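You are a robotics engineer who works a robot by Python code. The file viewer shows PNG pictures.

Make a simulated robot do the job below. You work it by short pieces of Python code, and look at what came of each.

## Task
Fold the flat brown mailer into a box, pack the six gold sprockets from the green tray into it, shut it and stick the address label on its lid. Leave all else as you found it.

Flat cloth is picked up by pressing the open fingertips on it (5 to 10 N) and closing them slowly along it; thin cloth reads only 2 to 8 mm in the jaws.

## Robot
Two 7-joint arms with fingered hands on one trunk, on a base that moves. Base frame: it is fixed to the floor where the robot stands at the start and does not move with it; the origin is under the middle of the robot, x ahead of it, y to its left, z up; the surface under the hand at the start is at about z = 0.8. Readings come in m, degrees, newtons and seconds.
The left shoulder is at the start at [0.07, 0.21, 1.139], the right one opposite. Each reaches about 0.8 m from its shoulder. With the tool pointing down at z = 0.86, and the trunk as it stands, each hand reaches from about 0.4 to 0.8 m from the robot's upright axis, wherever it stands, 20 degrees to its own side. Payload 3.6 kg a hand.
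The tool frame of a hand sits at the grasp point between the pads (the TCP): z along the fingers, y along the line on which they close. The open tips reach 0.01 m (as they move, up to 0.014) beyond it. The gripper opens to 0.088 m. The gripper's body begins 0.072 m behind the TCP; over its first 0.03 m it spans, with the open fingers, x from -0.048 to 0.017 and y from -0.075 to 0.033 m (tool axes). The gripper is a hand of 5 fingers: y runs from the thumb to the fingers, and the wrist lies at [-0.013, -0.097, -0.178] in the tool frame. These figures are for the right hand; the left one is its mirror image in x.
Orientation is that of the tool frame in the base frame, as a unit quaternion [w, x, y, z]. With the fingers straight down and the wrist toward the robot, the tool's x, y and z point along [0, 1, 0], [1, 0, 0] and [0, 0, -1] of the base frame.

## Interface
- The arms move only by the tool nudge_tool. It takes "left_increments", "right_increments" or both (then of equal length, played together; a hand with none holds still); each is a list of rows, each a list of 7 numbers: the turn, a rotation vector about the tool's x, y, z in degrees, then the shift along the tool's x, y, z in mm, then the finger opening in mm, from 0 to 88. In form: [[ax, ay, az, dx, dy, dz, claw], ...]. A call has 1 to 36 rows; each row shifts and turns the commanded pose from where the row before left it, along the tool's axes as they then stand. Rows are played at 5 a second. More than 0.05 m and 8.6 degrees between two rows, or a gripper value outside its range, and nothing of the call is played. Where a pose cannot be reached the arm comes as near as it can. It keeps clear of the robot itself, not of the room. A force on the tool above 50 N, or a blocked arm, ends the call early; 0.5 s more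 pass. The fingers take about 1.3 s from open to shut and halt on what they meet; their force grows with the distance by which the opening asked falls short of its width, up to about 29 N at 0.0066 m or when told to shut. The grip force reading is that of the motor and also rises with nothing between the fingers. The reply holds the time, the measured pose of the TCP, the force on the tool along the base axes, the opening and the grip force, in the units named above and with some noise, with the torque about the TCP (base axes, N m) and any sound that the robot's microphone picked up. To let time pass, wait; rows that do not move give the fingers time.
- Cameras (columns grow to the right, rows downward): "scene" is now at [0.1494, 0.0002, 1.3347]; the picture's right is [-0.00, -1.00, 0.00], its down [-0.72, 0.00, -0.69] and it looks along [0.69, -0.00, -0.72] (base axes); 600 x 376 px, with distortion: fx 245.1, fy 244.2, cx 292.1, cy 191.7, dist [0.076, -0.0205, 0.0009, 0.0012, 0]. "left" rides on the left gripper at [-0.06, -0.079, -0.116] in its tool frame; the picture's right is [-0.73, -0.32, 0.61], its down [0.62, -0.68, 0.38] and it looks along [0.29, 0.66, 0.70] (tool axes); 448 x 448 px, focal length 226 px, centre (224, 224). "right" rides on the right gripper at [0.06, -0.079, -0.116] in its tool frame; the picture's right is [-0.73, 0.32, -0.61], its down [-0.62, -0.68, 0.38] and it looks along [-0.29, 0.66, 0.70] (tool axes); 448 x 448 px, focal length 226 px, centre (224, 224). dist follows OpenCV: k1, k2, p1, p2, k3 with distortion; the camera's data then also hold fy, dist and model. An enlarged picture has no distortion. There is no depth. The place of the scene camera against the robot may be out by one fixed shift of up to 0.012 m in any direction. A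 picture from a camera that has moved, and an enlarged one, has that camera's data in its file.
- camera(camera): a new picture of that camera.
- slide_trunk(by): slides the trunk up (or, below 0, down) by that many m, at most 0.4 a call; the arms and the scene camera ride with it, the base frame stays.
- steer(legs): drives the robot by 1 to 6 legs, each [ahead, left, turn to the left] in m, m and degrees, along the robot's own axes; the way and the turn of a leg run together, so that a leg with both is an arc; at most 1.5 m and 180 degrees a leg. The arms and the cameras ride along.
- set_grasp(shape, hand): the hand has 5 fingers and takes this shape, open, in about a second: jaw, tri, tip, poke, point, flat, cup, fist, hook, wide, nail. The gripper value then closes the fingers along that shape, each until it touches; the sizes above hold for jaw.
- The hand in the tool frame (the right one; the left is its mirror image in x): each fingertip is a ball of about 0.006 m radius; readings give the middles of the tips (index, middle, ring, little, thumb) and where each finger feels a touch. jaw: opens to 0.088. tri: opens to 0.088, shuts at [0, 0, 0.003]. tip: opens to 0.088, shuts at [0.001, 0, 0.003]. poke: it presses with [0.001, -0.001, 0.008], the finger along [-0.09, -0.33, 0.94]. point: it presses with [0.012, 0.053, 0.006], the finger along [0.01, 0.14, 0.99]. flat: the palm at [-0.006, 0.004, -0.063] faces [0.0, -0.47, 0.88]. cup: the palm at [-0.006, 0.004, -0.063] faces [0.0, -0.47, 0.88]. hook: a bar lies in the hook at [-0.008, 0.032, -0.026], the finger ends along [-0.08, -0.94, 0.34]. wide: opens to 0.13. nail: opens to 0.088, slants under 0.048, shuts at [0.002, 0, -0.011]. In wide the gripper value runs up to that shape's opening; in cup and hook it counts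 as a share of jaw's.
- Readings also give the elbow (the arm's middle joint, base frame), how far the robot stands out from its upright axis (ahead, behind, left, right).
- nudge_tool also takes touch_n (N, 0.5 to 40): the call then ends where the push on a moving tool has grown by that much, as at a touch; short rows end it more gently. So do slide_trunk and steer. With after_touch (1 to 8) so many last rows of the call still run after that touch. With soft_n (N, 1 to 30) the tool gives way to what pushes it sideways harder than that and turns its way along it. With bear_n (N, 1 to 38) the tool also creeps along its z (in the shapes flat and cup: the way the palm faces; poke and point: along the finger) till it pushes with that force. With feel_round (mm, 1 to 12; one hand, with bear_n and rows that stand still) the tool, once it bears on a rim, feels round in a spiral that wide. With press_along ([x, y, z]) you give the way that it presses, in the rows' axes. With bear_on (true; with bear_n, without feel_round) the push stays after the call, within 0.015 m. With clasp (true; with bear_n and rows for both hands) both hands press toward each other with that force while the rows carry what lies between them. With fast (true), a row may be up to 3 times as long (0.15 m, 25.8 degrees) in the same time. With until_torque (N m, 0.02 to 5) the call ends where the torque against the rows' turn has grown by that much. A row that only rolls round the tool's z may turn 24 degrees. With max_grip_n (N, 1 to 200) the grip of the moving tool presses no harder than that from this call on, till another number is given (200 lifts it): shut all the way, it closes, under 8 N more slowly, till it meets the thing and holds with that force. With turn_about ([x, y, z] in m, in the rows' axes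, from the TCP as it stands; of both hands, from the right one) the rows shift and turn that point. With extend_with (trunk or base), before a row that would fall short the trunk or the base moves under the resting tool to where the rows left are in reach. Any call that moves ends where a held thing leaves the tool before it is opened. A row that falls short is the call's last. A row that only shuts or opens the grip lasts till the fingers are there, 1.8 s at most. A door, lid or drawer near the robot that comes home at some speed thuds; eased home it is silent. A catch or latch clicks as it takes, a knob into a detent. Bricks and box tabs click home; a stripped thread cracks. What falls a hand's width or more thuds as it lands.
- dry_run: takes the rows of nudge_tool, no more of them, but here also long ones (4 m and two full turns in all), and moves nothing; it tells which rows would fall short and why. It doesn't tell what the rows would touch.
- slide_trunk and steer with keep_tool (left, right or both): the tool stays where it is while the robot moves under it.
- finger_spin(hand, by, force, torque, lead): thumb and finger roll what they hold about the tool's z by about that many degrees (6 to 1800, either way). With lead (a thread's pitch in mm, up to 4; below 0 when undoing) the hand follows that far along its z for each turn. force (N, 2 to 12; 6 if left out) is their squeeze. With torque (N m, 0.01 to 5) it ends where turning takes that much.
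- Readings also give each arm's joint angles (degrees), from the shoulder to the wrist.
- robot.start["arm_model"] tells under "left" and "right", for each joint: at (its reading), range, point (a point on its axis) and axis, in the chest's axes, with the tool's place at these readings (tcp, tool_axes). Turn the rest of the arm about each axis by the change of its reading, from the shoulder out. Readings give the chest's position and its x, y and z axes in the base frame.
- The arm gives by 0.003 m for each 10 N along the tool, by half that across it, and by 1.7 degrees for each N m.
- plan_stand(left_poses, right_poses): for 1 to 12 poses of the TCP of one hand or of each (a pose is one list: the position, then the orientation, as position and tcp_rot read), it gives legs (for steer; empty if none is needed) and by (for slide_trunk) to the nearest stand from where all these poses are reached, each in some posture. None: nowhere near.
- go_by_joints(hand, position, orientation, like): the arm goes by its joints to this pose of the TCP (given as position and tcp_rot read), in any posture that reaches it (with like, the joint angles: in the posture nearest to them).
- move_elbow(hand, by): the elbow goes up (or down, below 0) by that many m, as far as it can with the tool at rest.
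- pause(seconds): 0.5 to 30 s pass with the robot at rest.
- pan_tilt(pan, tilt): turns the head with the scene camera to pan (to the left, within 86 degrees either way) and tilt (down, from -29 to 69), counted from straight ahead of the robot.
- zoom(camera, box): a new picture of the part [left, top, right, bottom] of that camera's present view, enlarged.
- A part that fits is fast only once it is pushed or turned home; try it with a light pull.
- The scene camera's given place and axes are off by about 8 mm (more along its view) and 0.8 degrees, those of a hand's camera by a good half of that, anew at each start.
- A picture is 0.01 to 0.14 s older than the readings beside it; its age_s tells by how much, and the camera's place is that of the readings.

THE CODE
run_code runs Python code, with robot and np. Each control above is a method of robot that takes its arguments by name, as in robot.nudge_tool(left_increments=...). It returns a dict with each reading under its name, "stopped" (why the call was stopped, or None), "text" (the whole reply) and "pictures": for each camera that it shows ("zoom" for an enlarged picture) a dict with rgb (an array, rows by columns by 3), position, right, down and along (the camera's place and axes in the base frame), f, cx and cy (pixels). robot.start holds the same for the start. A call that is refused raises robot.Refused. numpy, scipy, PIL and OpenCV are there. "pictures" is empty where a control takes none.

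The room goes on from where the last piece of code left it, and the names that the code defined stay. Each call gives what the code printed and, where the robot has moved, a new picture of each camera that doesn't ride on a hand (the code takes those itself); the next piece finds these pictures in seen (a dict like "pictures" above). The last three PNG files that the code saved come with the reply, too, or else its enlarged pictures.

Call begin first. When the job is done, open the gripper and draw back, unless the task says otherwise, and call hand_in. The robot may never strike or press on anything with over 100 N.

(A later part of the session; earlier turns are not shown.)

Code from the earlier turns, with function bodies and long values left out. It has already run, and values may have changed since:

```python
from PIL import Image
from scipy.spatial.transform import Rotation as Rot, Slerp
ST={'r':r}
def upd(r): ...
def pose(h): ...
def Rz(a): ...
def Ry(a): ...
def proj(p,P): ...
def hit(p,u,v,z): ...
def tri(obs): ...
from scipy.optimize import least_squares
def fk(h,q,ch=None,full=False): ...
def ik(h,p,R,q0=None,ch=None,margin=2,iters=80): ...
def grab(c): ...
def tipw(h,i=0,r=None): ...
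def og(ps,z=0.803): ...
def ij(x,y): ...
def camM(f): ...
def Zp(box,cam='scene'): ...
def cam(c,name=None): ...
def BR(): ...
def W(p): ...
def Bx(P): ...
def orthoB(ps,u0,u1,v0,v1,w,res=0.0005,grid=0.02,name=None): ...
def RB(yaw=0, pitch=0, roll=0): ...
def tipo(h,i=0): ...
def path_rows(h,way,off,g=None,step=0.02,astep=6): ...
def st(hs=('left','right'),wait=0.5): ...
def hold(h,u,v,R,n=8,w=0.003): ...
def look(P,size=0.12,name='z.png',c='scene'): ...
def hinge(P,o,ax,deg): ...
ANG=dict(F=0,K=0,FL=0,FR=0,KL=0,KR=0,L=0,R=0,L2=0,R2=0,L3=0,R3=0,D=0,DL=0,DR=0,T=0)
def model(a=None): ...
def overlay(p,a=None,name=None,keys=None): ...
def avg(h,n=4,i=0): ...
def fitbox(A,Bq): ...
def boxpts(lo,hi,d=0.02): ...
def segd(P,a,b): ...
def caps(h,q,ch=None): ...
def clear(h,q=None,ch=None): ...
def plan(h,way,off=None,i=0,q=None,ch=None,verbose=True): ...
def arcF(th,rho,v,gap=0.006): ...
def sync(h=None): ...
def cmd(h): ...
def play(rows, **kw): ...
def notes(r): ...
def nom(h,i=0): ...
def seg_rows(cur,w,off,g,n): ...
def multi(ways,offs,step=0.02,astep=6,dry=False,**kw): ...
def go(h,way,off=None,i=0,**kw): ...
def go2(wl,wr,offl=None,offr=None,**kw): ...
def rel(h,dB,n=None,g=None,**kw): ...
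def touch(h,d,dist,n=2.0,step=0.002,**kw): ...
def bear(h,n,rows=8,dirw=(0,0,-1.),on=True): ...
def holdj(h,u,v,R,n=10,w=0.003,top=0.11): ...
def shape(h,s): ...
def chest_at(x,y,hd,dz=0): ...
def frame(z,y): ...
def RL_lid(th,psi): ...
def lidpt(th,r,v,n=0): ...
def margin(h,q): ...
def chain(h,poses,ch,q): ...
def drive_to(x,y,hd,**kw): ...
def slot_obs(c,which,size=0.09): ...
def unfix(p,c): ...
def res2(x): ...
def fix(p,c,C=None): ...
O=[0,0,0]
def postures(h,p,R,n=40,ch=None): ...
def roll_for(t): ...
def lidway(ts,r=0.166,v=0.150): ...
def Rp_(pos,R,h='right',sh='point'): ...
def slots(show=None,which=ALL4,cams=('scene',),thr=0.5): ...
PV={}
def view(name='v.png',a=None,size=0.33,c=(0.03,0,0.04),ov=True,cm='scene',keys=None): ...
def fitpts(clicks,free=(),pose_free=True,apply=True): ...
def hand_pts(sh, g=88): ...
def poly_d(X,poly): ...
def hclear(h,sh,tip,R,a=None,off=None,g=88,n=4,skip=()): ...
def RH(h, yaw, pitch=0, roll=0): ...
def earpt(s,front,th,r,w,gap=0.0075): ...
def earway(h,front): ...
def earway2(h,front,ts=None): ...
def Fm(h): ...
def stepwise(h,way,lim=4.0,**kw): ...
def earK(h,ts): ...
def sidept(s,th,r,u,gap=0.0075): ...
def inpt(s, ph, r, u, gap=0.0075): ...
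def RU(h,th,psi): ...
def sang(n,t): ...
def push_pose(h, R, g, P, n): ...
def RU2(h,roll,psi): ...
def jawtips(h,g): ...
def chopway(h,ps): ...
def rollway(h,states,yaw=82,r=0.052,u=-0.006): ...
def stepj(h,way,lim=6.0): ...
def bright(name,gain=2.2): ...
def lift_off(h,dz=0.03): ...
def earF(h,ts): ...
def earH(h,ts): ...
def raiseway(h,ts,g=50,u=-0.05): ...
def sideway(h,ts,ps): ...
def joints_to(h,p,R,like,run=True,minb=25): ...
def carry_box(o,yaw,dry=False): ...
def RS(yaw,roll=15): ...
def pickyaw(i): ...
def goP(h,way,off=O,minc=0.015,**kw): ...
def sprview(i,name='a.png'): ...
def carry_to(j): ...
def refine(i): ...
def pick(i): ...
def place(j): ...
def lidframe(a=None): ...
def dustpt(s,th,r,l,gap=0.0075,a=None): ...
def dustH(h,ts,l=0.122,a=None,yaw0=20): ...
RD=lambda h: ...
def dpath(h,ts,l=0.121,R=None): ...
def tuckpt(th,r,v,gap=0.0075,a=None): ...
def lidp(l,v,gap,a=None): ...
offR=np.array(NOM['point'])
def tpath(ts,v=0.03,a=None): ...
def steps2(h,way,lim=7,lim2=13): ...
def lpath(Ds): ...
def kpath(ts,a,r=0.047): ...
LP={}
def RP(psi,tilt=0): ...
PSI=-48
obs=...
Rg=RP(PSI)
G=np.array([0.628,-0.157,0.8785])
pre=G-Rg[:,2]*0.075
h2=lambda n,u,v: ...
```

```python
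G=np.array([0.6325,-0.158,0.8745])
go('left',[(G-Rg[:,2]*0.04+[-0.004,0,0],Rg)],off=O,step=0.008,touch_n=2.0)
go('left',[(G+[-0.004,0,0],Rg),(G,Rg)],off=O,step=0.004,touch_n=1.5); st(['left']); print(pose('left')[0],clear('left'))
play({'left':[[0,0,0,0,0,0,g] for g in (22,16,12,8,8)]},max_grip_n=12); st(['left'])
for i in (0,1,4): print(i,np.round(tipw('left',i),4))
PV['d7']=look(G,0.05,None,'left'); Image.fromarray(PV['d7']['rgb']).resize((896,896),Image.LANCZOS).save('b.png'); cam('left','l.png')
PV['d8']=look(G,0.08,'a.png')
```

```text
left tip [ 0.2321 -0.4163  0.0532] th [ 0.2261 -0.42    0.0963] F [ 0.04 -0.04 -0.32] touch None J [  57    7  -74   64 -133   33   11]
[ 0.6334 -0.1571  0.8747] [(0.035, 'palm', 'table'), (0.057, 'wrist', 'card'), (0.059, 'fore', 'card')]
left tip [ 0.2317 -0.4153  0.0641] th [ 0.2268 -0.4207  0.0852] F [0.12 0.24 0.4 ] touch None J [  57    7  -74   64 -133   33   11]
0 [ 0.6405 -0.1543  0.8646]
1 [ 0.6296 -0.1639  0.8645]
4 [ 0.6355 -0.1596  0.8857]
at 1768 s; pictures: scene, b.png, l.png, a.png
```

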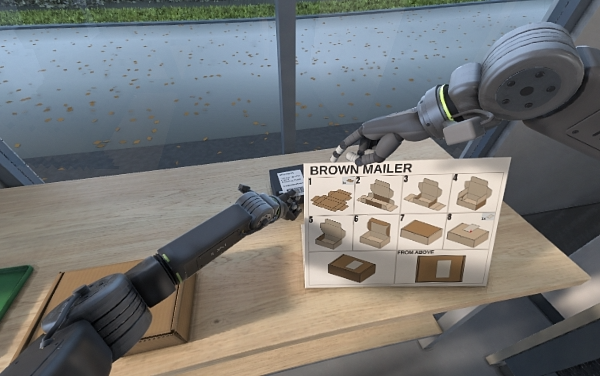

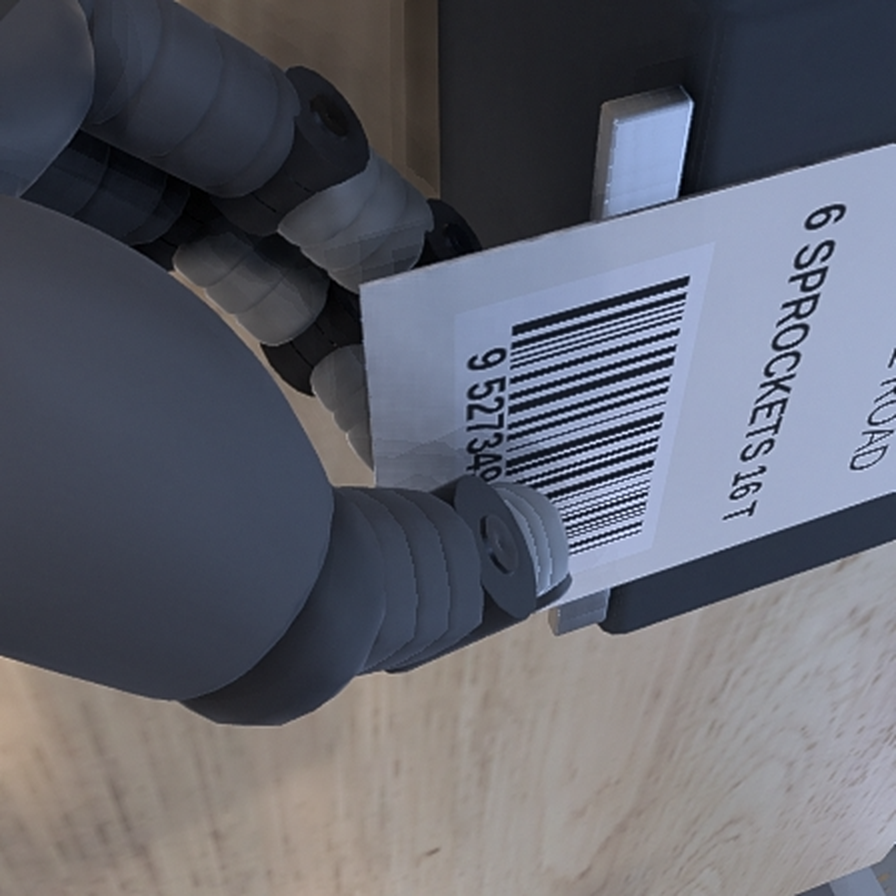

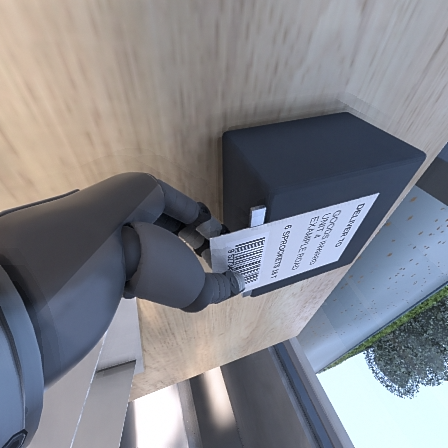

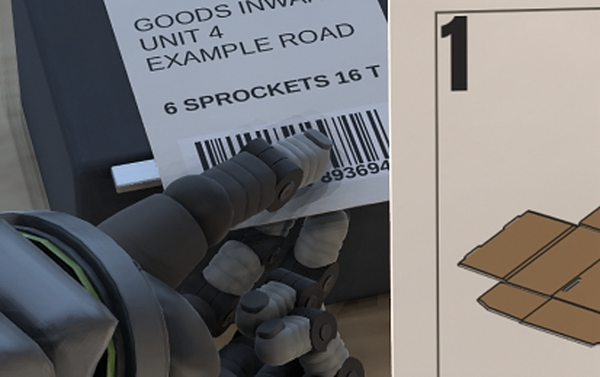

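```python
go('left',[(G+[-0.001,0,0],Rg)],off=O)
play({'left':[[0,0,0,0,0,0,g] for g in (4,0,0,0)]},max_grip_n=12); st(['left']); print(ST['r']['left_opening'],ST['r']['left_gripper_force'])
for i in (0,1,4): print(i,np.round(tipw('left',i),4))
PV['g0']=cam('left'); Pg,Rg0=pose('left'); print(Pg)
PV['d7']=look(G+[0.03,0,0],0.085,None,'left'); Image.fromarray(PV['d7']['rgb']).resize((896,896),Image.LANCZOS).save('b.png')
PV['d8']=look(G+[0.03,0,0],0.11,'a.png')
```

```text
left tip [ 0.23   -0.4161  0.0722] th [ 0.2241 -0.4199  0.0803] F [ 1.54 -0.32  2.41] touch [[-0.0066, -0.001, 0.0037], [0.0085, 0.0001, 0.0023], None, None, [-0.0002, -0.0008, 0.0019]] J [  57    7  -74   65 -134   33   11]
0.0 11.9
0 [ 0.6387 -0.155   0.8727]
1 [ 0.6277 -0.1642  0.8727]
4 [ 0.6328 -0.1587  0.8808]
[ 0.6321 -0.1572  0.8758]
at 1771 s; pictures: scene, b.png, a.png
```

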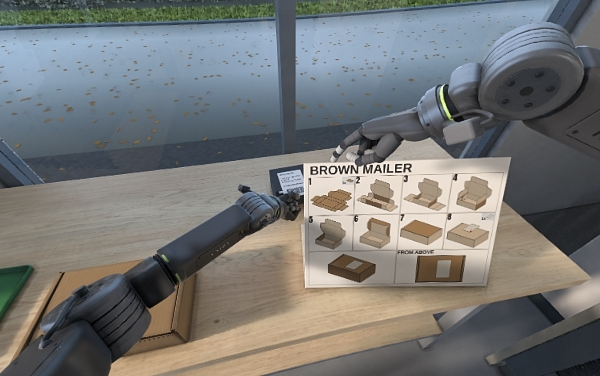

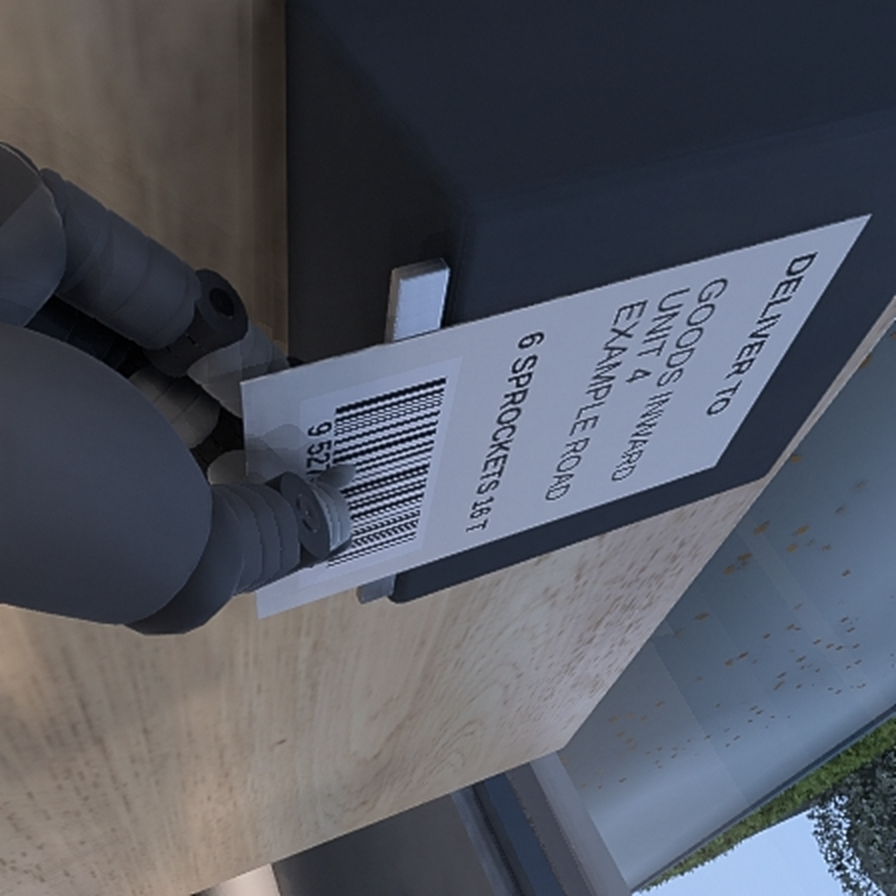

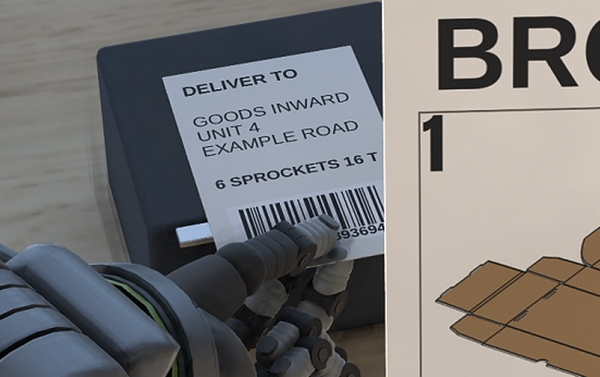

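```python
for k in range(6):
    p,R=cmd('left'); go('left',[(p+[-0.0003,0,0.002],R)],off=O); upd(robot.pause(seconds=0.5)); notes(ST['r']); f=Fm('left')
    print(np.round(pose('left')[0],4),np.round(f,1),[i for i,x in enumerate(ST['r'].get('left_touch') or []) if x],ST['r']['left_wrist_torque'])
    if np.linalg.norm(f)>6: break
PV['d7']=look(pose('left')[0]+[0.03,0,0],0.085,None,'left'); Image.fromarray(PV['d7']['rgb']).resize((896,896),Image.LANCZOS).save('b.png')
PV['d8']=look(G+[0.03,0,0],0.11,'a.png'); look(G+[0.04,0,0],0.1,'r.png','right')
```

```text
[ 0.6307 -0.156   0.8765] [-0.2  0.2 -0.2] [0, 1, 4] [0.01, -0.02, 0.03]
[ 0.6296 -0.1583  0.8777] [-0.1  0.1 -0.1] [0, 1, 4] [-0.05, -0.01, 0.02]
[ 0.6307 -0.157   0.8818] [0.  0.2 0.1] [0, 1, 4] [0.01, 0.04, 0.01]
[ 0.6304 -0.1571  0.8824] [ 0.1 -0.4  0.2] [0, 1, 4] [-0.02, -0.01, -0.01]
[ 0.6291 -0.1562  0.8843] [-0.4  0.1  0.1] [0, 1, 4] [0.01, -0.04, -0.01]
[ 0.631  -0.1561  0.8868] [-0.5 -0.2  0.4] [0, 1, 4] [0.0, 0.01, -0.02]
at 1777 s; pictures: scene, b.png, a.png, r.png
```

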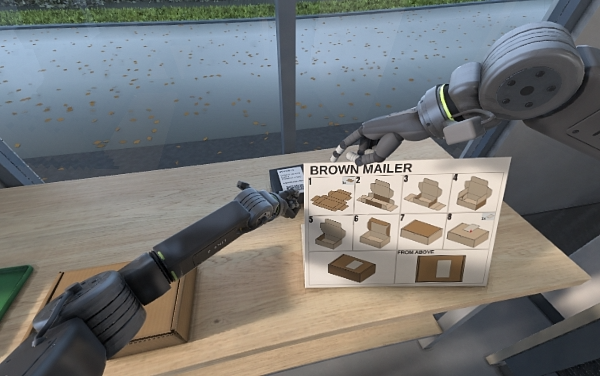

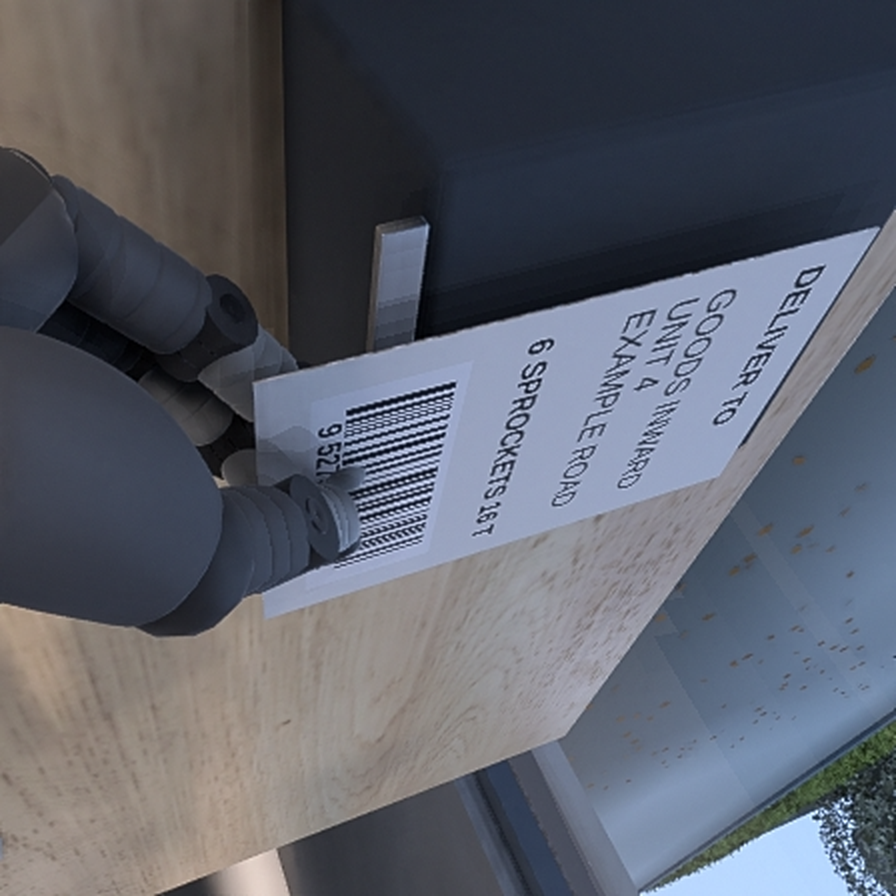

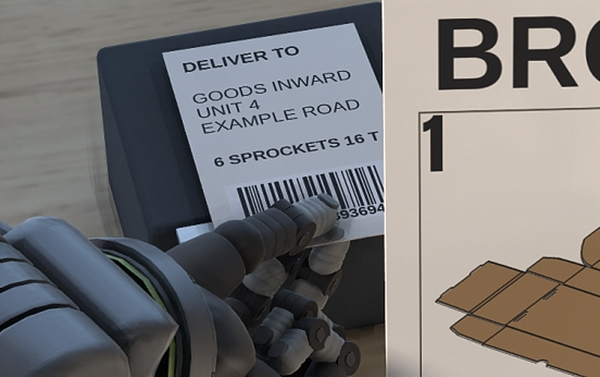

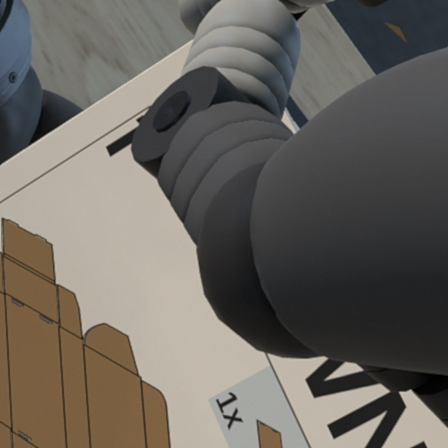

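```python
p,R=cmd('left')
goP('left',[(p+[-0.008,0.015,0.03],R),(p+[-0.02,0.10,0.07],R),(p+[-0.08,0.22,0.12],R)],minc=0.03,step=0.012); st(['left']); print(pose('left')[0])
PV['g1']=cam('left','l.png'); 
P1,R1=pose('left')
PV['e1']=look(P1+[0.045,0,0],0.1,None,'left'); Image.fromarray(PV['e1']['rgb']).resize((896,896),Image.LANCZOS).save('b.png')
PV['e2']=look(P1+[0.045,0,0],0.12,None); Image.fromarray(PV['e2']['rgb']).resize((1200,754),Image.LANCZOS).save('a.png')
```

```text
left tip [ 0.144  -0.1969  0.205 ] th [ 0.1389 -0.2011  0.2143] F [-0.04 -0.06 -0.42] touch [[-0.0066, 0.0005, 0.0032], [0.0069, -0.0003, 0.0021], None, None, [-0.0003, -0.0009, 0.0024]] J [  60   54  -66  114 -115   43   11]
[0.5497 0.0633 1.0093]
at 1783 s; pictures: scene, l.png, b.png, a.png
```

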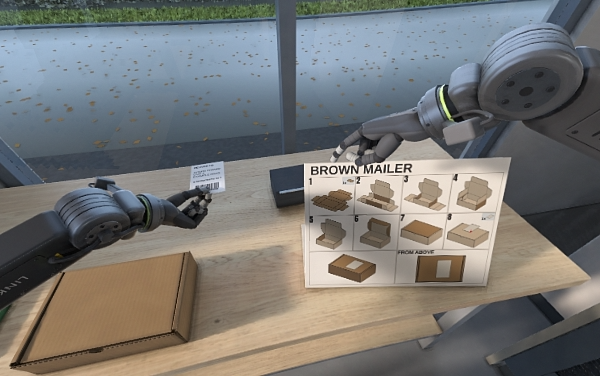

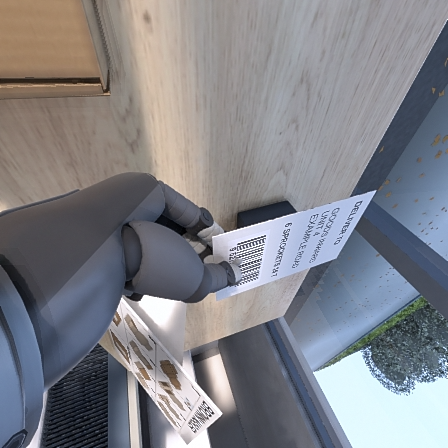

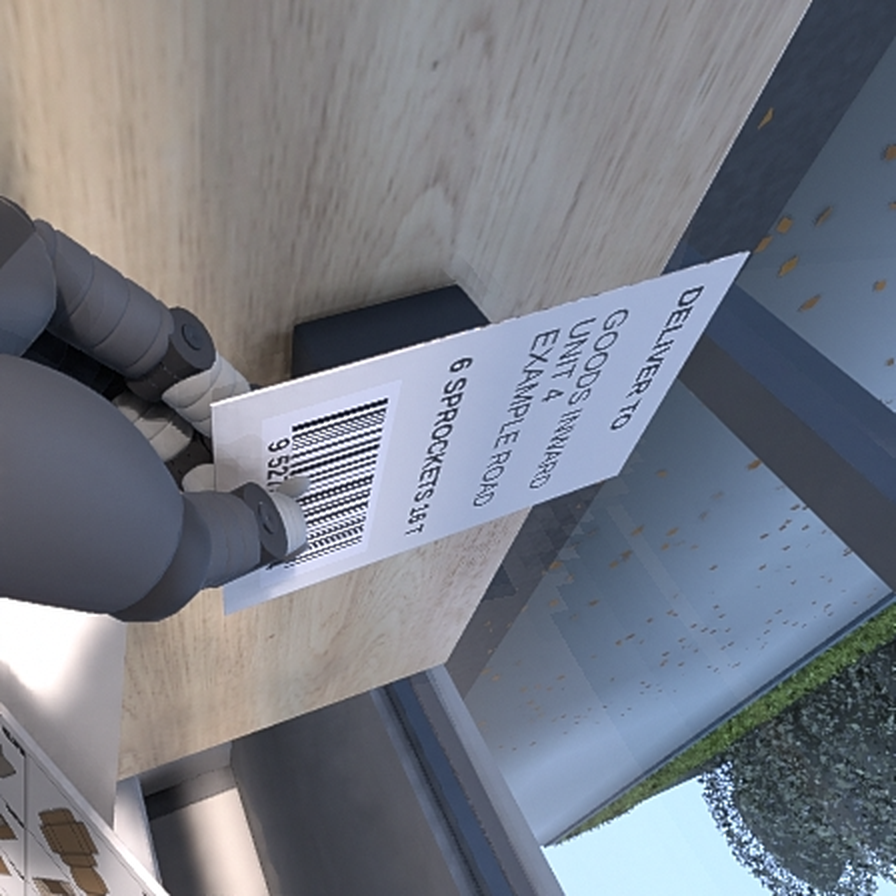

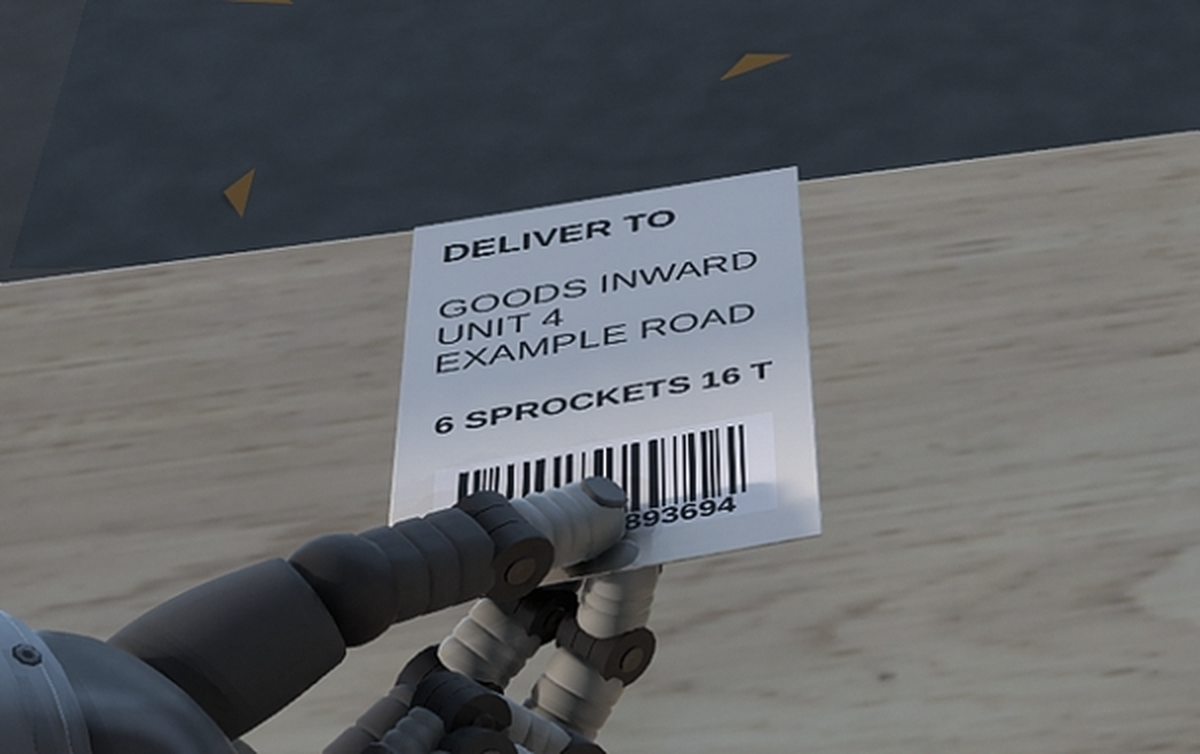

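```python
LC={'TL':np.array([.057,.038,0]),'TR':np.array([.057,-.038,0]),'BR':np.array([-.057,-.038,0]),'BL':np.array([-.057,.038,0])}
def fitlab(obs,p0,R0):
    def f(x):
        R=Rot.from_rotvec(x[3:]).as_matrix()@R0; p=p0+x[:3]
        return np.concatenate([np.array(proj(PV[n],p+R@LC[k]))-[u/2-0.25,v/2-0.25] for n,k,u,v in obs])
    s=least_squares(f,np.zeros(6)); R=Rot.from_rotvec(s.x[3:]).as_matrix()@R0; p=p0+s.x[:3]
    print('label',np.round(p,4),'ypr',np.round(Rot.from_matrix(R).as_euler('ZYX',degrees=True),1),'res',np.round(np.linalg.norm(s.fun.reshape(-1,2),axis=1),1)); return p,R
o1=[('e1','TL',749,252),('e1','TR',619,473),('e1','BR',224,614),('e1','BL',211,405)]; o2=[('e2','TL',415,228),('e2','TR',797,166),('e2','BR',821,534)]
pa,Ra=fitlab(o1,P1+[0.05,0,0],np.eye(3)); pb,Rb=fitlab(o1+o2,P1+[0.05,0,0],np.eye(3))
for p_,R_ in ((pa,Ra),(pb,Rb)): print('TCP in label frame',np.round(R_.T@(P1-p_),4))
LT=(R1.T@(pa-P1),R1.T@Ra)
print(clear('right'),ST['r']['chest position'])
drive_to(-0.19,0.235,0)
upd(robot.pan_tilt(pan=2,tilt=45)); st()
view('v.png',None,size=0.25,c=(0,0,0.08),keys=['D','F','L','R']); cam('left','l.png')
```

```text
label [0.6    0.0606 1.0086] ypr [ 2.6  1.  -0.3] res [0.3 0.7 0.6 0.3]
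label [0.5992 0.0613 1.0083] ypr [2.  1.6 0.2] res [2.  3.9 2.  1.6 3.9 1.2 3.3]
TCP in label frame [-0.0501  0.005  -0.0002]
TCP in label frame [-0.0494  0.0037 -0.0004]
[(0.129, 'palm', 'card'), (0.17, 'wrist', 'card'), (0.223, 'fore', 'card')] [-0.0166, -0.0325, 1.1743]
chest [-0.1887, 0.2335, 1.176] [-0.1924, 0.236, 0.9]
left tip [-0.0337  0.0697  0.2042] th [-0.0388  0.0654  0.2135] F [-0.23 -0.36  0.11] touch [[-0.0072, 0.0001, 0.0031], [0.0068, -0.0013, 0.0023], None, None, [-0.0003, -0.0008, 0.0016]] J [  60   54  -66  114 -114   43   10]
right tip [-0.1362 -0.1814  0.332 ] th [-0.1582 -0.1987  0.3529] F [ 0.12  0.51 -0.24] touch None J [ 91  74 -66 126  98 -67  25]
at 1787 s; pictures: scene, v.png, l.png
```

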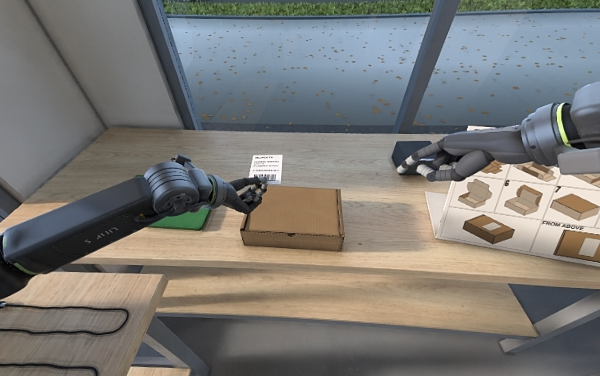

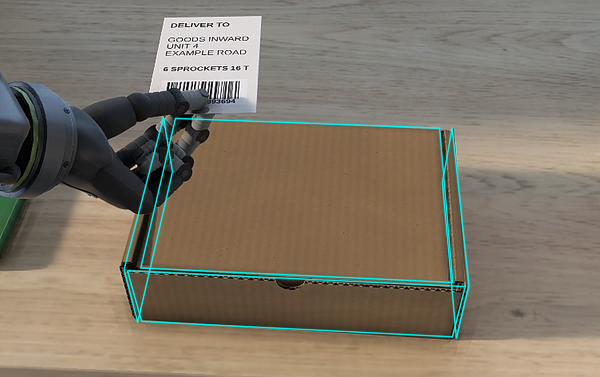

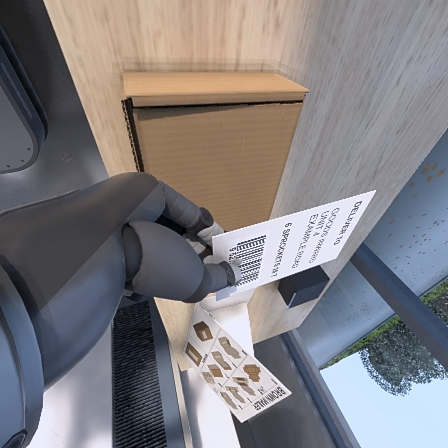

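```python
def labpose(phi,dw=0,du=0,dv=0,dyaw=0):
    Rl=BR()@Rz(dyaw)@Ry(phi); far=W([0.057+du,-0.020+dv,0.0752+dw]); pl=far-Rl@np.array([0.057,0,0])
    Rt=Rl@LT[1].T; return pl-Rt@LT[0],Rt
for phi in (15,18,21):
    P,R=labpose(phi); print(phi,np.round(Bx(P),4),hclear('left','tri',P,R,off=O,g=10,n=4))
way=[labpose(9,0.09),labpose(18,0.05),labpose(18,0.025)]
plan('left',way+[labpose(18,0)],off=O)
goP('left',way,step=0.012); st(['left'])
PV['f1']=cam('left'); overlay(PV['f1'],ANG,'l.png',['D','F','L','R']);Image.open('l.png').resize((896,896),Image.LANCZOS).save('l.png')
PV['f2']=look(W([0,0,0.08]),0.2,None); Image.fromarray(PV['f2']['rgb']).resize((1200,754),Image.LANCZOS).save('a.png')
PV['f3']=look(W([0,0,0.08]),0.2,None,'right'); Image.fromarray(PV['f3']['rgb']).resize((896,896),Image.LANCZOS).save('r.png')
```

```text
15 [-0.0465 -0.015   0.1027] [(0, 'index', 'D'), (5, 'index', 'F'), (6, 'index', 'T'), (6, 'palm', 'F')]
18 [-0.045  -0.015   0.1081] [(6, 'index', 'D'), (11, 'index', 'T'), (12, 'index', 'F'), (13, 'palm', 'F')]
21 [-0.0431 -0.015   0.1134] [(13, 'index', 'D'), (17, 'index', 'F'), (17, 'index', 'T'), (21, 'palm', 'F')]
left [-0.049 -0.015  0.182] err 0.000 [  62   40  -70  108 -114   50   14] (0.151, 'palm', 'table')
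left [-0.045 -0.015  0.158] err 0.000 [  63   38  -70  102 -105   53   11] (0.136, 'palm', 'table')
left [-0.045 -0.015  0.133] err 0.000 [  61   38  -72  100 -106   50   10] (0.111, 'palm', 'table')
left [-0.045 -0.015  0.108] err 0.000 [  58   37  -73   98 -107   48    8] (0.086, 'palm', 'table')
left tip [-0.0381 -0.011   0.1278] th [-0.0419 -0.0149  0.137 ] F [0.24 0.04 0.08] touch [[-0.0076, -0.0003, 0.002], [0.0067, -0.0009, 0.0021], None, None, [0.0009, -0.0007, 0.0025]] J [  59   38  -70  101 -107   51   10]
at 1791 s; pictures: scene, l.png, a.png, r.png
```

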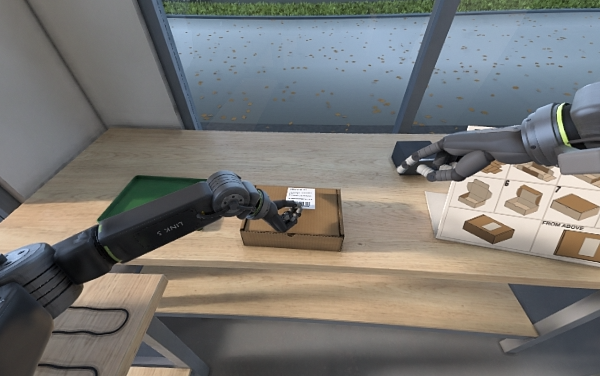

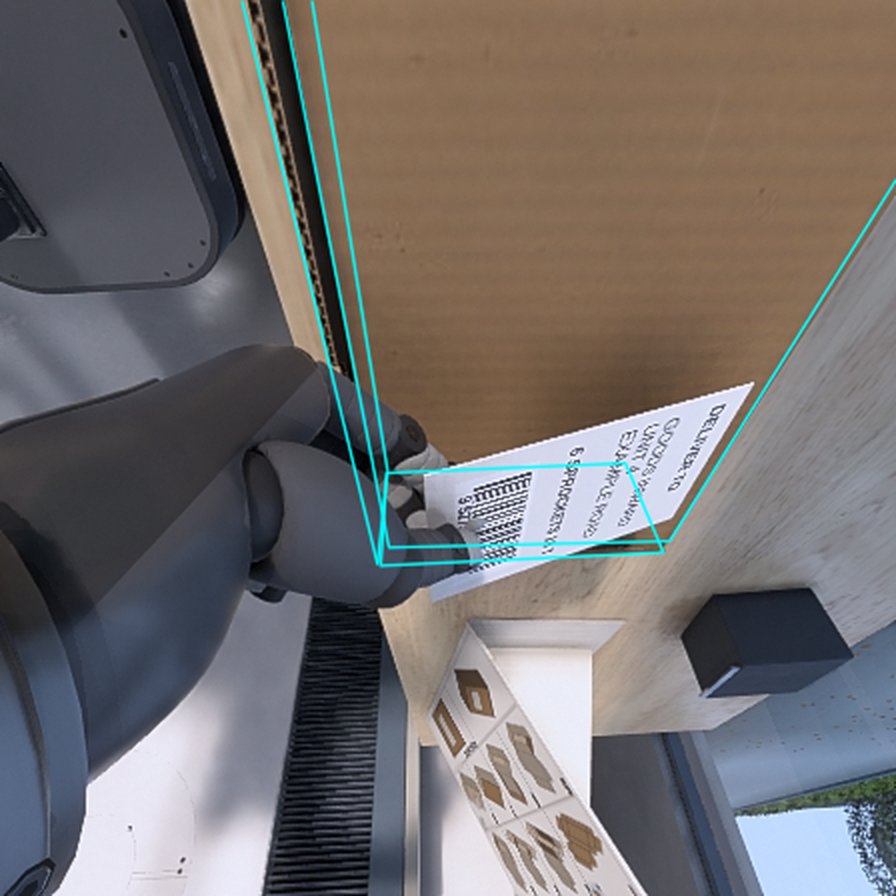

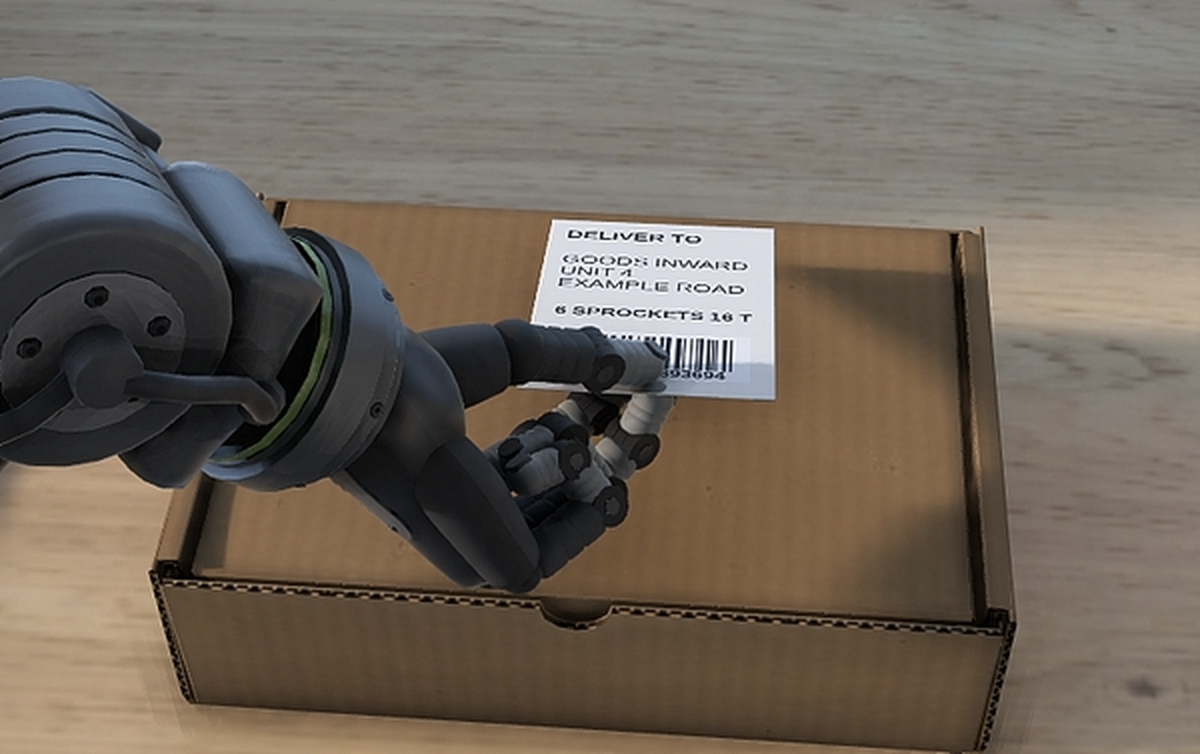

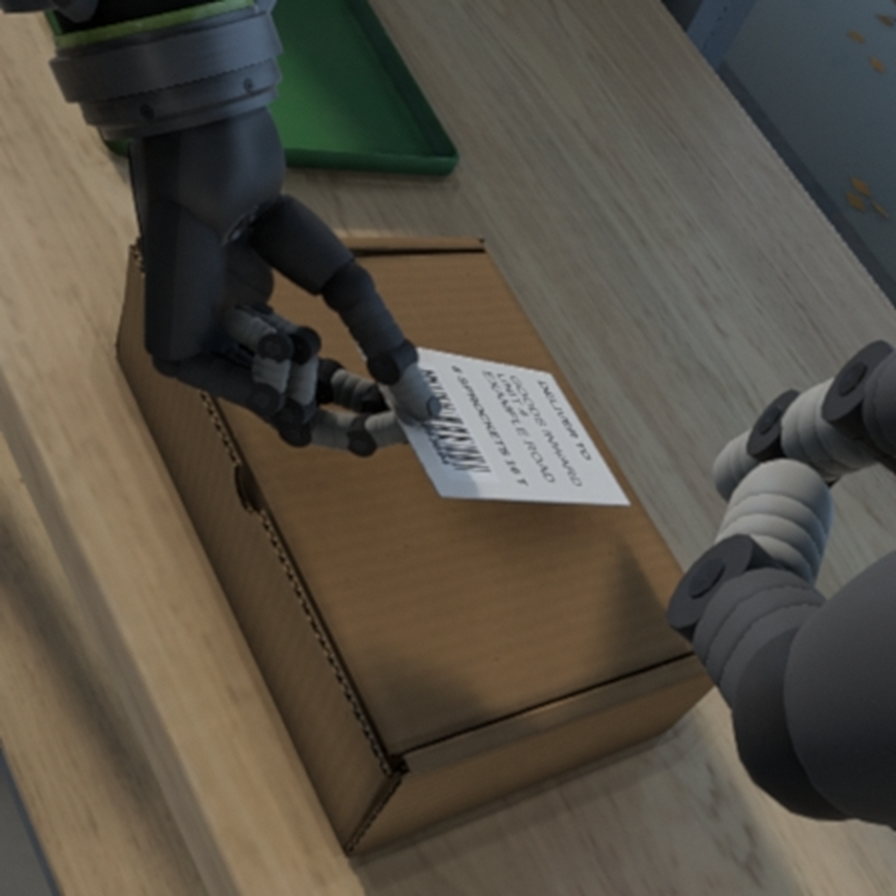

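```python
for k,a,b in (('boxBL',(260,194),(484,240)),('boxFR',(1016,624),(404,770)),('boxFL',(149,572),(130,247)),('lTL',(552,219),(551,373)),('lTR',(774,228),(630,505)),('lBR',(776,400),(440,496))):
    X,e=tri([h2('f2',*a),h2('f3',*b)]); print(k,np.round(Bx(X),4),np.round(e,4))
for k,a in (('BL',(260,194)),('BR',(984,228)),('FR',(1016,624)),('FL',(149,572))): print(k,np.round(Bx(hit(*h2('f2',*a),0.8005+0.0755)),4))
P1,R1=pose('left'); pl=P1+R1@LT[0]; Rl=R1@LT[1]
for k in LC: print(k,np.round(Bx(pl+Rl@LC[k]),4))
RPr=RH('right',60,12,8)
tack=W([0.049,-0.020,0.0752+0.0026+0.0063])
plan('right',[(W([0.0,-0.12,0.22]),RPr),(tack+[0,0,0.05],RPr),(tack,RPr)],off=offR)
Image.new('RGB',(8,8)).save('n.png')
```

```text
boxBL [0.0942 0.1326 0.0698] [0.0001 0.0001]
boxFR [-0.0852 -0.1288  0.0757] [0.0024 0.0024]
boxFL [-0.079   0.137   0.0658] [0.0022 0.0022]
lTL [0.0583 0.0206 0.0972] [0.0005 0.0005]
lTR [ 0.0564 -0.0562  0.0981] [0.0001 0.0001]
lBR [-0.0525 -0.0545  0.1327] [0.0003 0.0003]
BL [0.088  0.1308 0.0755]
BR [ 0.084  -0.1328  0.0755]
FR [-0.0878 -0.1294  0.0755]
FL [-0.0834  0.1349  0.0755]
TL [0.0571 0.0197 0.0993]
TR [ 0.0568 -0.0563  0.0994]
BR [-0.0516 -0.0559  0.1346]
BL [-0.0514  0.0201  0.1345]
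right [-0.   -0.12  0.22] err 0.000 [ 75  46 -70  83 108 -57 -29] (0.168, 'fore', 'card')
right [ 0.049 -0.02   0.134] err 0.000 [ 71  25 -74  61 104 -49 -36] (0.165, 'fore', 'card')
right [ 0.049 -0.02   0.084] err 0.000 [ 66  22 -73  56 105 -47 -42] (0.119, 'palm', 'table')
at 1791 s; pictures: n.png
```

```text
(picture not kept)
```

```python
goP('right',[(W([0.0,-0.13,0.22]),RPr),(tack+[0,0,0.06],RPr)],off=offR); st(['right'])
kw=dict(dv=-0.0015,dyaw=-0.3)
go('left',[labpose(18,0.010,**kw)],off=O,step=0.004,touch_n=1.5); st(['left'])
for dw in (0.006,0.003,0.001):
    go('left',[labpose(18,dw,**kw)],off=O,step=0.002); upd(robot.pause(seconds=0.5)); notes(ST['r']); print(dw,np.round(Bx(pose('left')[0]),4),np.round(Fm('left'),1))
PV['f1']=look(W([0.01,-0.02,0.085]),0.11,None,'left'); Image.fromarray(PV['f1']['rgb']).resize((896,896),Image.LANCZOS).save('l.png')
PV['f2']=look(W([0,0,0.08]),0.2,None); Image.fromarray(PV['f2']['rgb']).resize((1200,754),Image.LANCZOS).save('a.png')
PV['f3']=look(W([0,-0.02,0.085]),0.13,None,'right'); Image.fromarray(PV['f3']['rgb']).resize((896,896),Image.LANCZOS).save('r.png')
```

```text
right tip [ 0.0495 -0.0179  0.1457] th [ 0.0347 -0.0443  0.1631] F [0.1  0.16 0.  ] touch None J [ 72  26 -73  64 103 -49 -33]
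left tip [-0.039  -0.0125  0.113 ] th [-0.0441 -0.0173  0.1221] F [ 0.05 -0.01 -0.15] touch [[-0.007, -0.0007, 0.0021], [0.0074, -0.0015, 0.0009], None, None, [-0.0006, -0.0014, 0.0027]] J [  58   38  -71  100 -108   50    9]
0.006 [-0.0459 -0.015   0.1135] [-0.1 -0.2  0.1]
0.003 [-0.046  -0.0144  0.1106] [-0.4 -0.1 -0.1]
0.001 [-0.045  -0.0149  0.1082] [-0.  -0.7  0. ]
at 1802 s; pictures: scene, l.png, a.png, r.png
```

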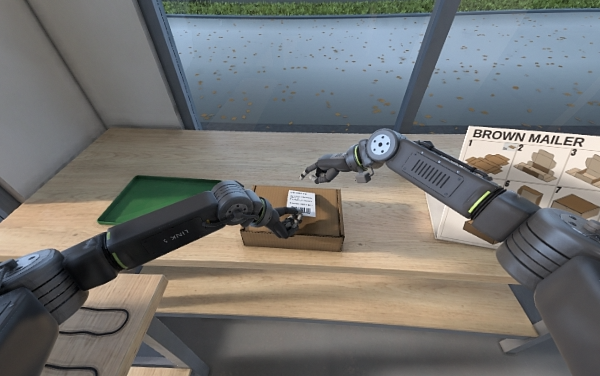

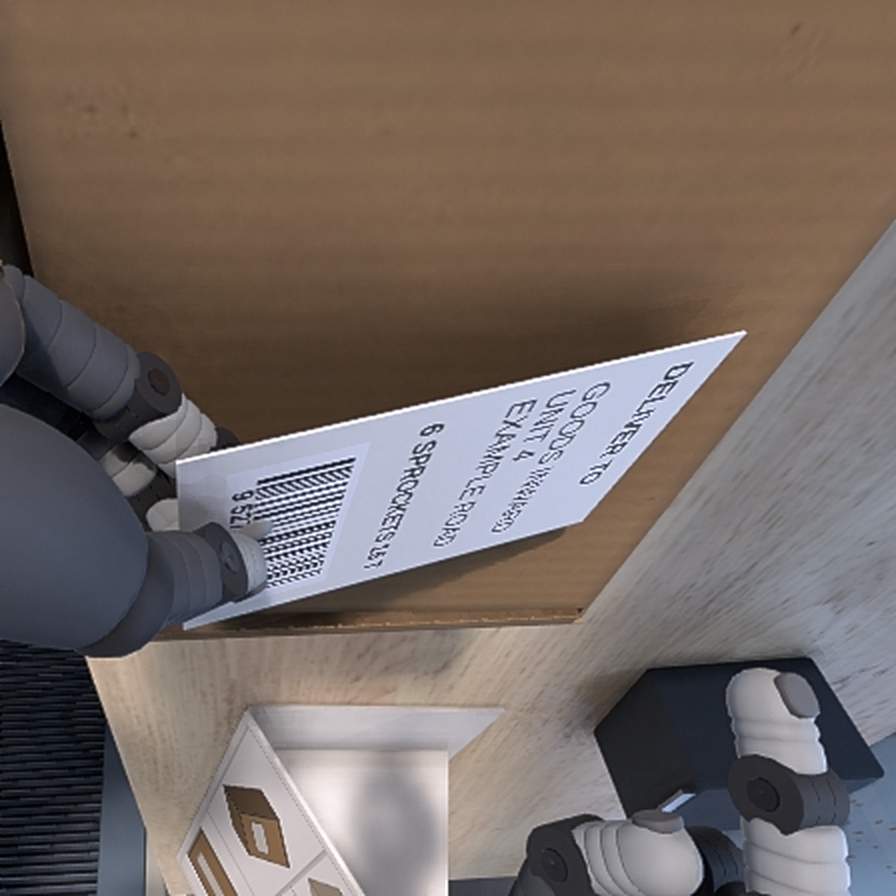

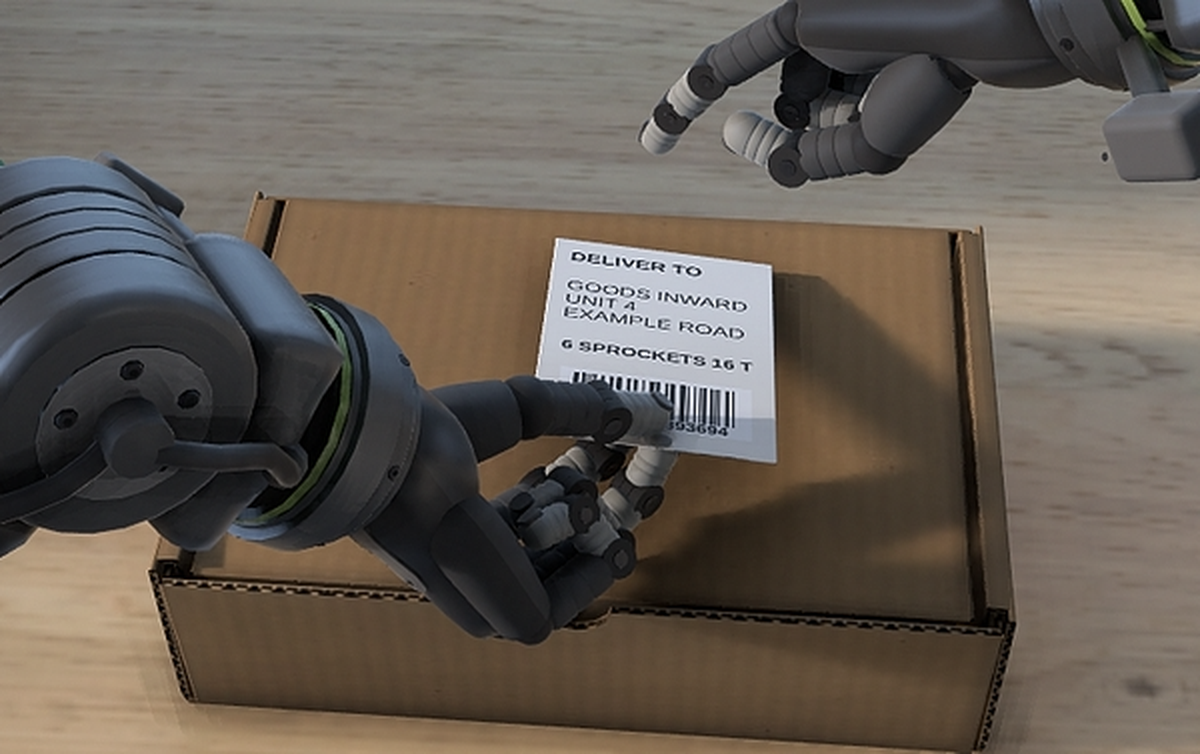

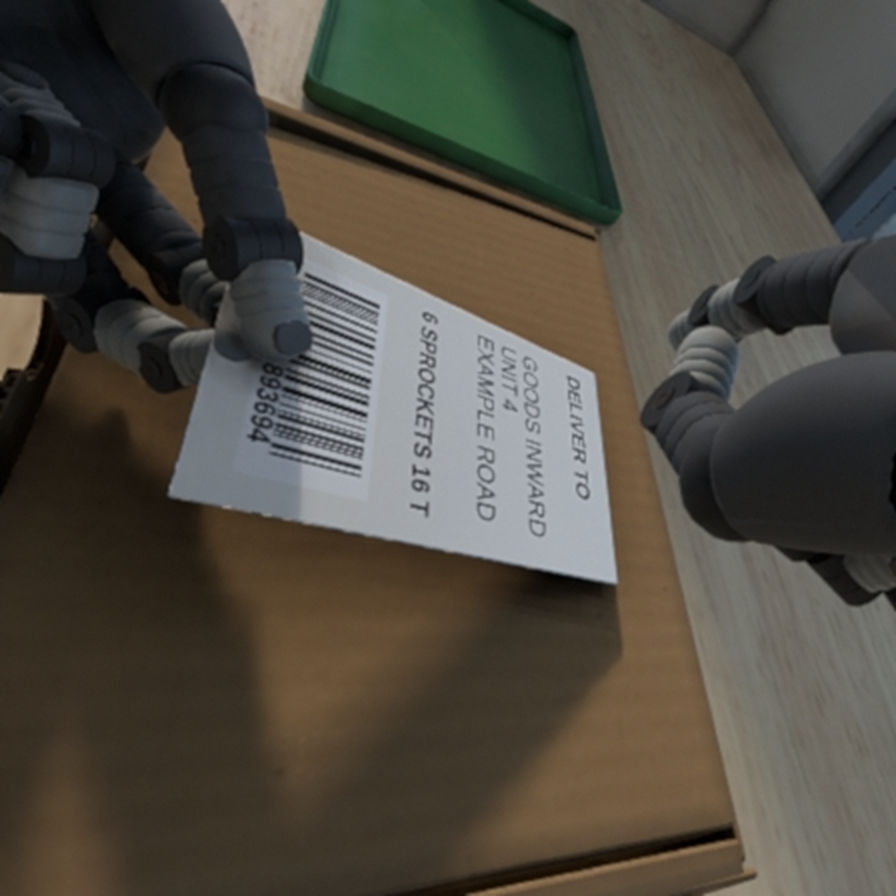

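```python
o1=[('f1','TL',746,331),('f1','TR',583,520),('f1','BR',185,629),('f1','BL',177,463)]; o2=[('f2','TL',556,238),('f2','TR',772,266),('f2','BR',777,463)]; o3=[('f3','TL',594,372),('f3','TR',617,584),('f3','BR',168,496)]
P1,R1=pose('left'); pl=P1+R1@LT[0]; Rl=R1@LT[1]
print('model',[np.round(Bx(pl+Rl@LC[k]),4) for k in LC])
for o_ in (o1,o1+o2+o3):
    p_,R_=fitlab(o_,pl,Rl); print([np.round(Bx(p_+R_@LC[k]),4) for k in LC])
for k in ('TL','TR','BR'):
    X,e=tri([h2(n,u,v) for n,kk,u,v in o1+o2+o3 if kk==k]); print(k,np.round(Bx(X),4),np.round(e,4))
Image.new('RGB',(8,8)).save('n.png')
```

```text
model [array([0.057 , 0.0181, 0.0753]), array([ 0.057 , -0.0579,  0.0755]), array([-0.0515, -0.0578,  0.1107]), array([-0.0515,  0.0182,  0.1104])]
label [0.4185 0.2432 0.8982] ypr [-0.5 13.2  6.2] res [0.1 0.2 0.2 0.1]
[array([0.0589, 0.0165, 0.0887]), array([ 0.0577, -0.059 ,  0.0806]), array([-0.0532, -0.06  ,  0.1067]), array([-0.052 ,  0.0155,  0.1148])]
label [0.417  0.2461 0.8997] ypr [-1.1 14.1  6.8] res [3.1 2.9 3.9 3.  2.1 0.8 2.3 3.2 3.2 1.3]
[array([0.0578, 0.0188, 0.0897]), array([ 0.0555, -0.0567,  0.081 ]), array([-0.0551, -0.0565,  0.1087]), array([-0.0528,  0.0189,  0.1174])]
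TL [0.0554 0.0189 0.0907] [0.001  0.0005 0.0005]
TR [ 0.0546 -0.056   0.082 ] [0.0014 0.001  0.0009]
BR [-0.0548 -0.0563  0.1079] [0.0017 0.0012 0.0008]
at 1802 s; pictures: n.png
```

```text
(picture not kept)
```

```python
go('right',[(W([0.049,-0.021,0.104]),RPr)],step=0.008)
for w in np.arange(0.098,0.078,-0.002):
    go('right',[(W([0.049,-0.021,w]),RPr)],step=0.003); upd(robot.pause(seconds=0.5)); notes(ST['r']); f=Fm('right')
    print(round(w,3),np.round(Bx(tipw('right')),4),np.round(f,1),ST['r'].get('right_touch'),np.round(Fm('left'),1))
    if f[2]>1.5: break
PV['f1']=look(W([0.01,-0.02,0.085]),0.11,None,'left'); Image.fromarray(PV['f1']['rgb']).resize((896,896),Image.LANCZOS).save('l.png')
PV['f2']=look(W([0,0,0.08]),0.2,None); Image.fromarray(PV['f2']['rgb']).resize((1200,754),Image.LANCZOS).save('a.png')
PV['f3']=look(W([0,-0.02,0.085]),0.11,None,'right'); Image.fromarray(PV['f3']['rgb']).resize((896,896),Image.LANCZOS).save('r.png')
```

```text
0.098 [ 0.0511 -0.018   0.0989] [ 0.2 -0.   0.3] None [ 0.5 -0.   0. ]
0.096 [ 0.0515 -0.0185  0.0976] [-0.2 -0.1  0.6] None [ 0.1  0.1 -0.2]
0.094 [ 0.0517 -0.0183  0.095 ] [0.2 0.  0.3] None [ 0.1 -0.   0.1]
0.092 [ 0.0518 -0.0193  0.0925] [ 0.  -0.  -0.4] None [-0.1 -0.3 -0.3]
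0.09 [ 0.0519 -0.0189  0.0906] [ 0.3 -0.2  0. ] None [-0.3  0.  -0.2]
0.088 [ 0.051  -0.0199  0.089 ] [ 0.1 -0.2 -0.1] None [ 0.2  0.3 -0.2]
0.086 [ 0.0537 -0.0182  0.0878] [ 0.3 -0.3  0.1] None [-0.3  0.1  0.1]
0.084 [ 0.0516 -0.0173  0.0844] [-0.5 -0.3 -0.4] None [ 0.4 -0.3 -0.2]
0.082 [ 0.0522 -0.0167  0.0846] [-0.3 -0.  -0.3] None [-0.2  0.1  0.1]
0.08 [ 0.0523 -0.0178  0.0807] [0.2 0.  0.3] None [-0.1  0.1 -0.1]
0.078 [ 0.0526 -0.0179  0.0804] [-0.2 -0.2  1.7] [[0.0133, 0.0523, 0.0043], None, None, None, None] [ 0.1  0.2 -0. ]
at 1816 s; pictures: scene, l.png, a.png, r.png
```

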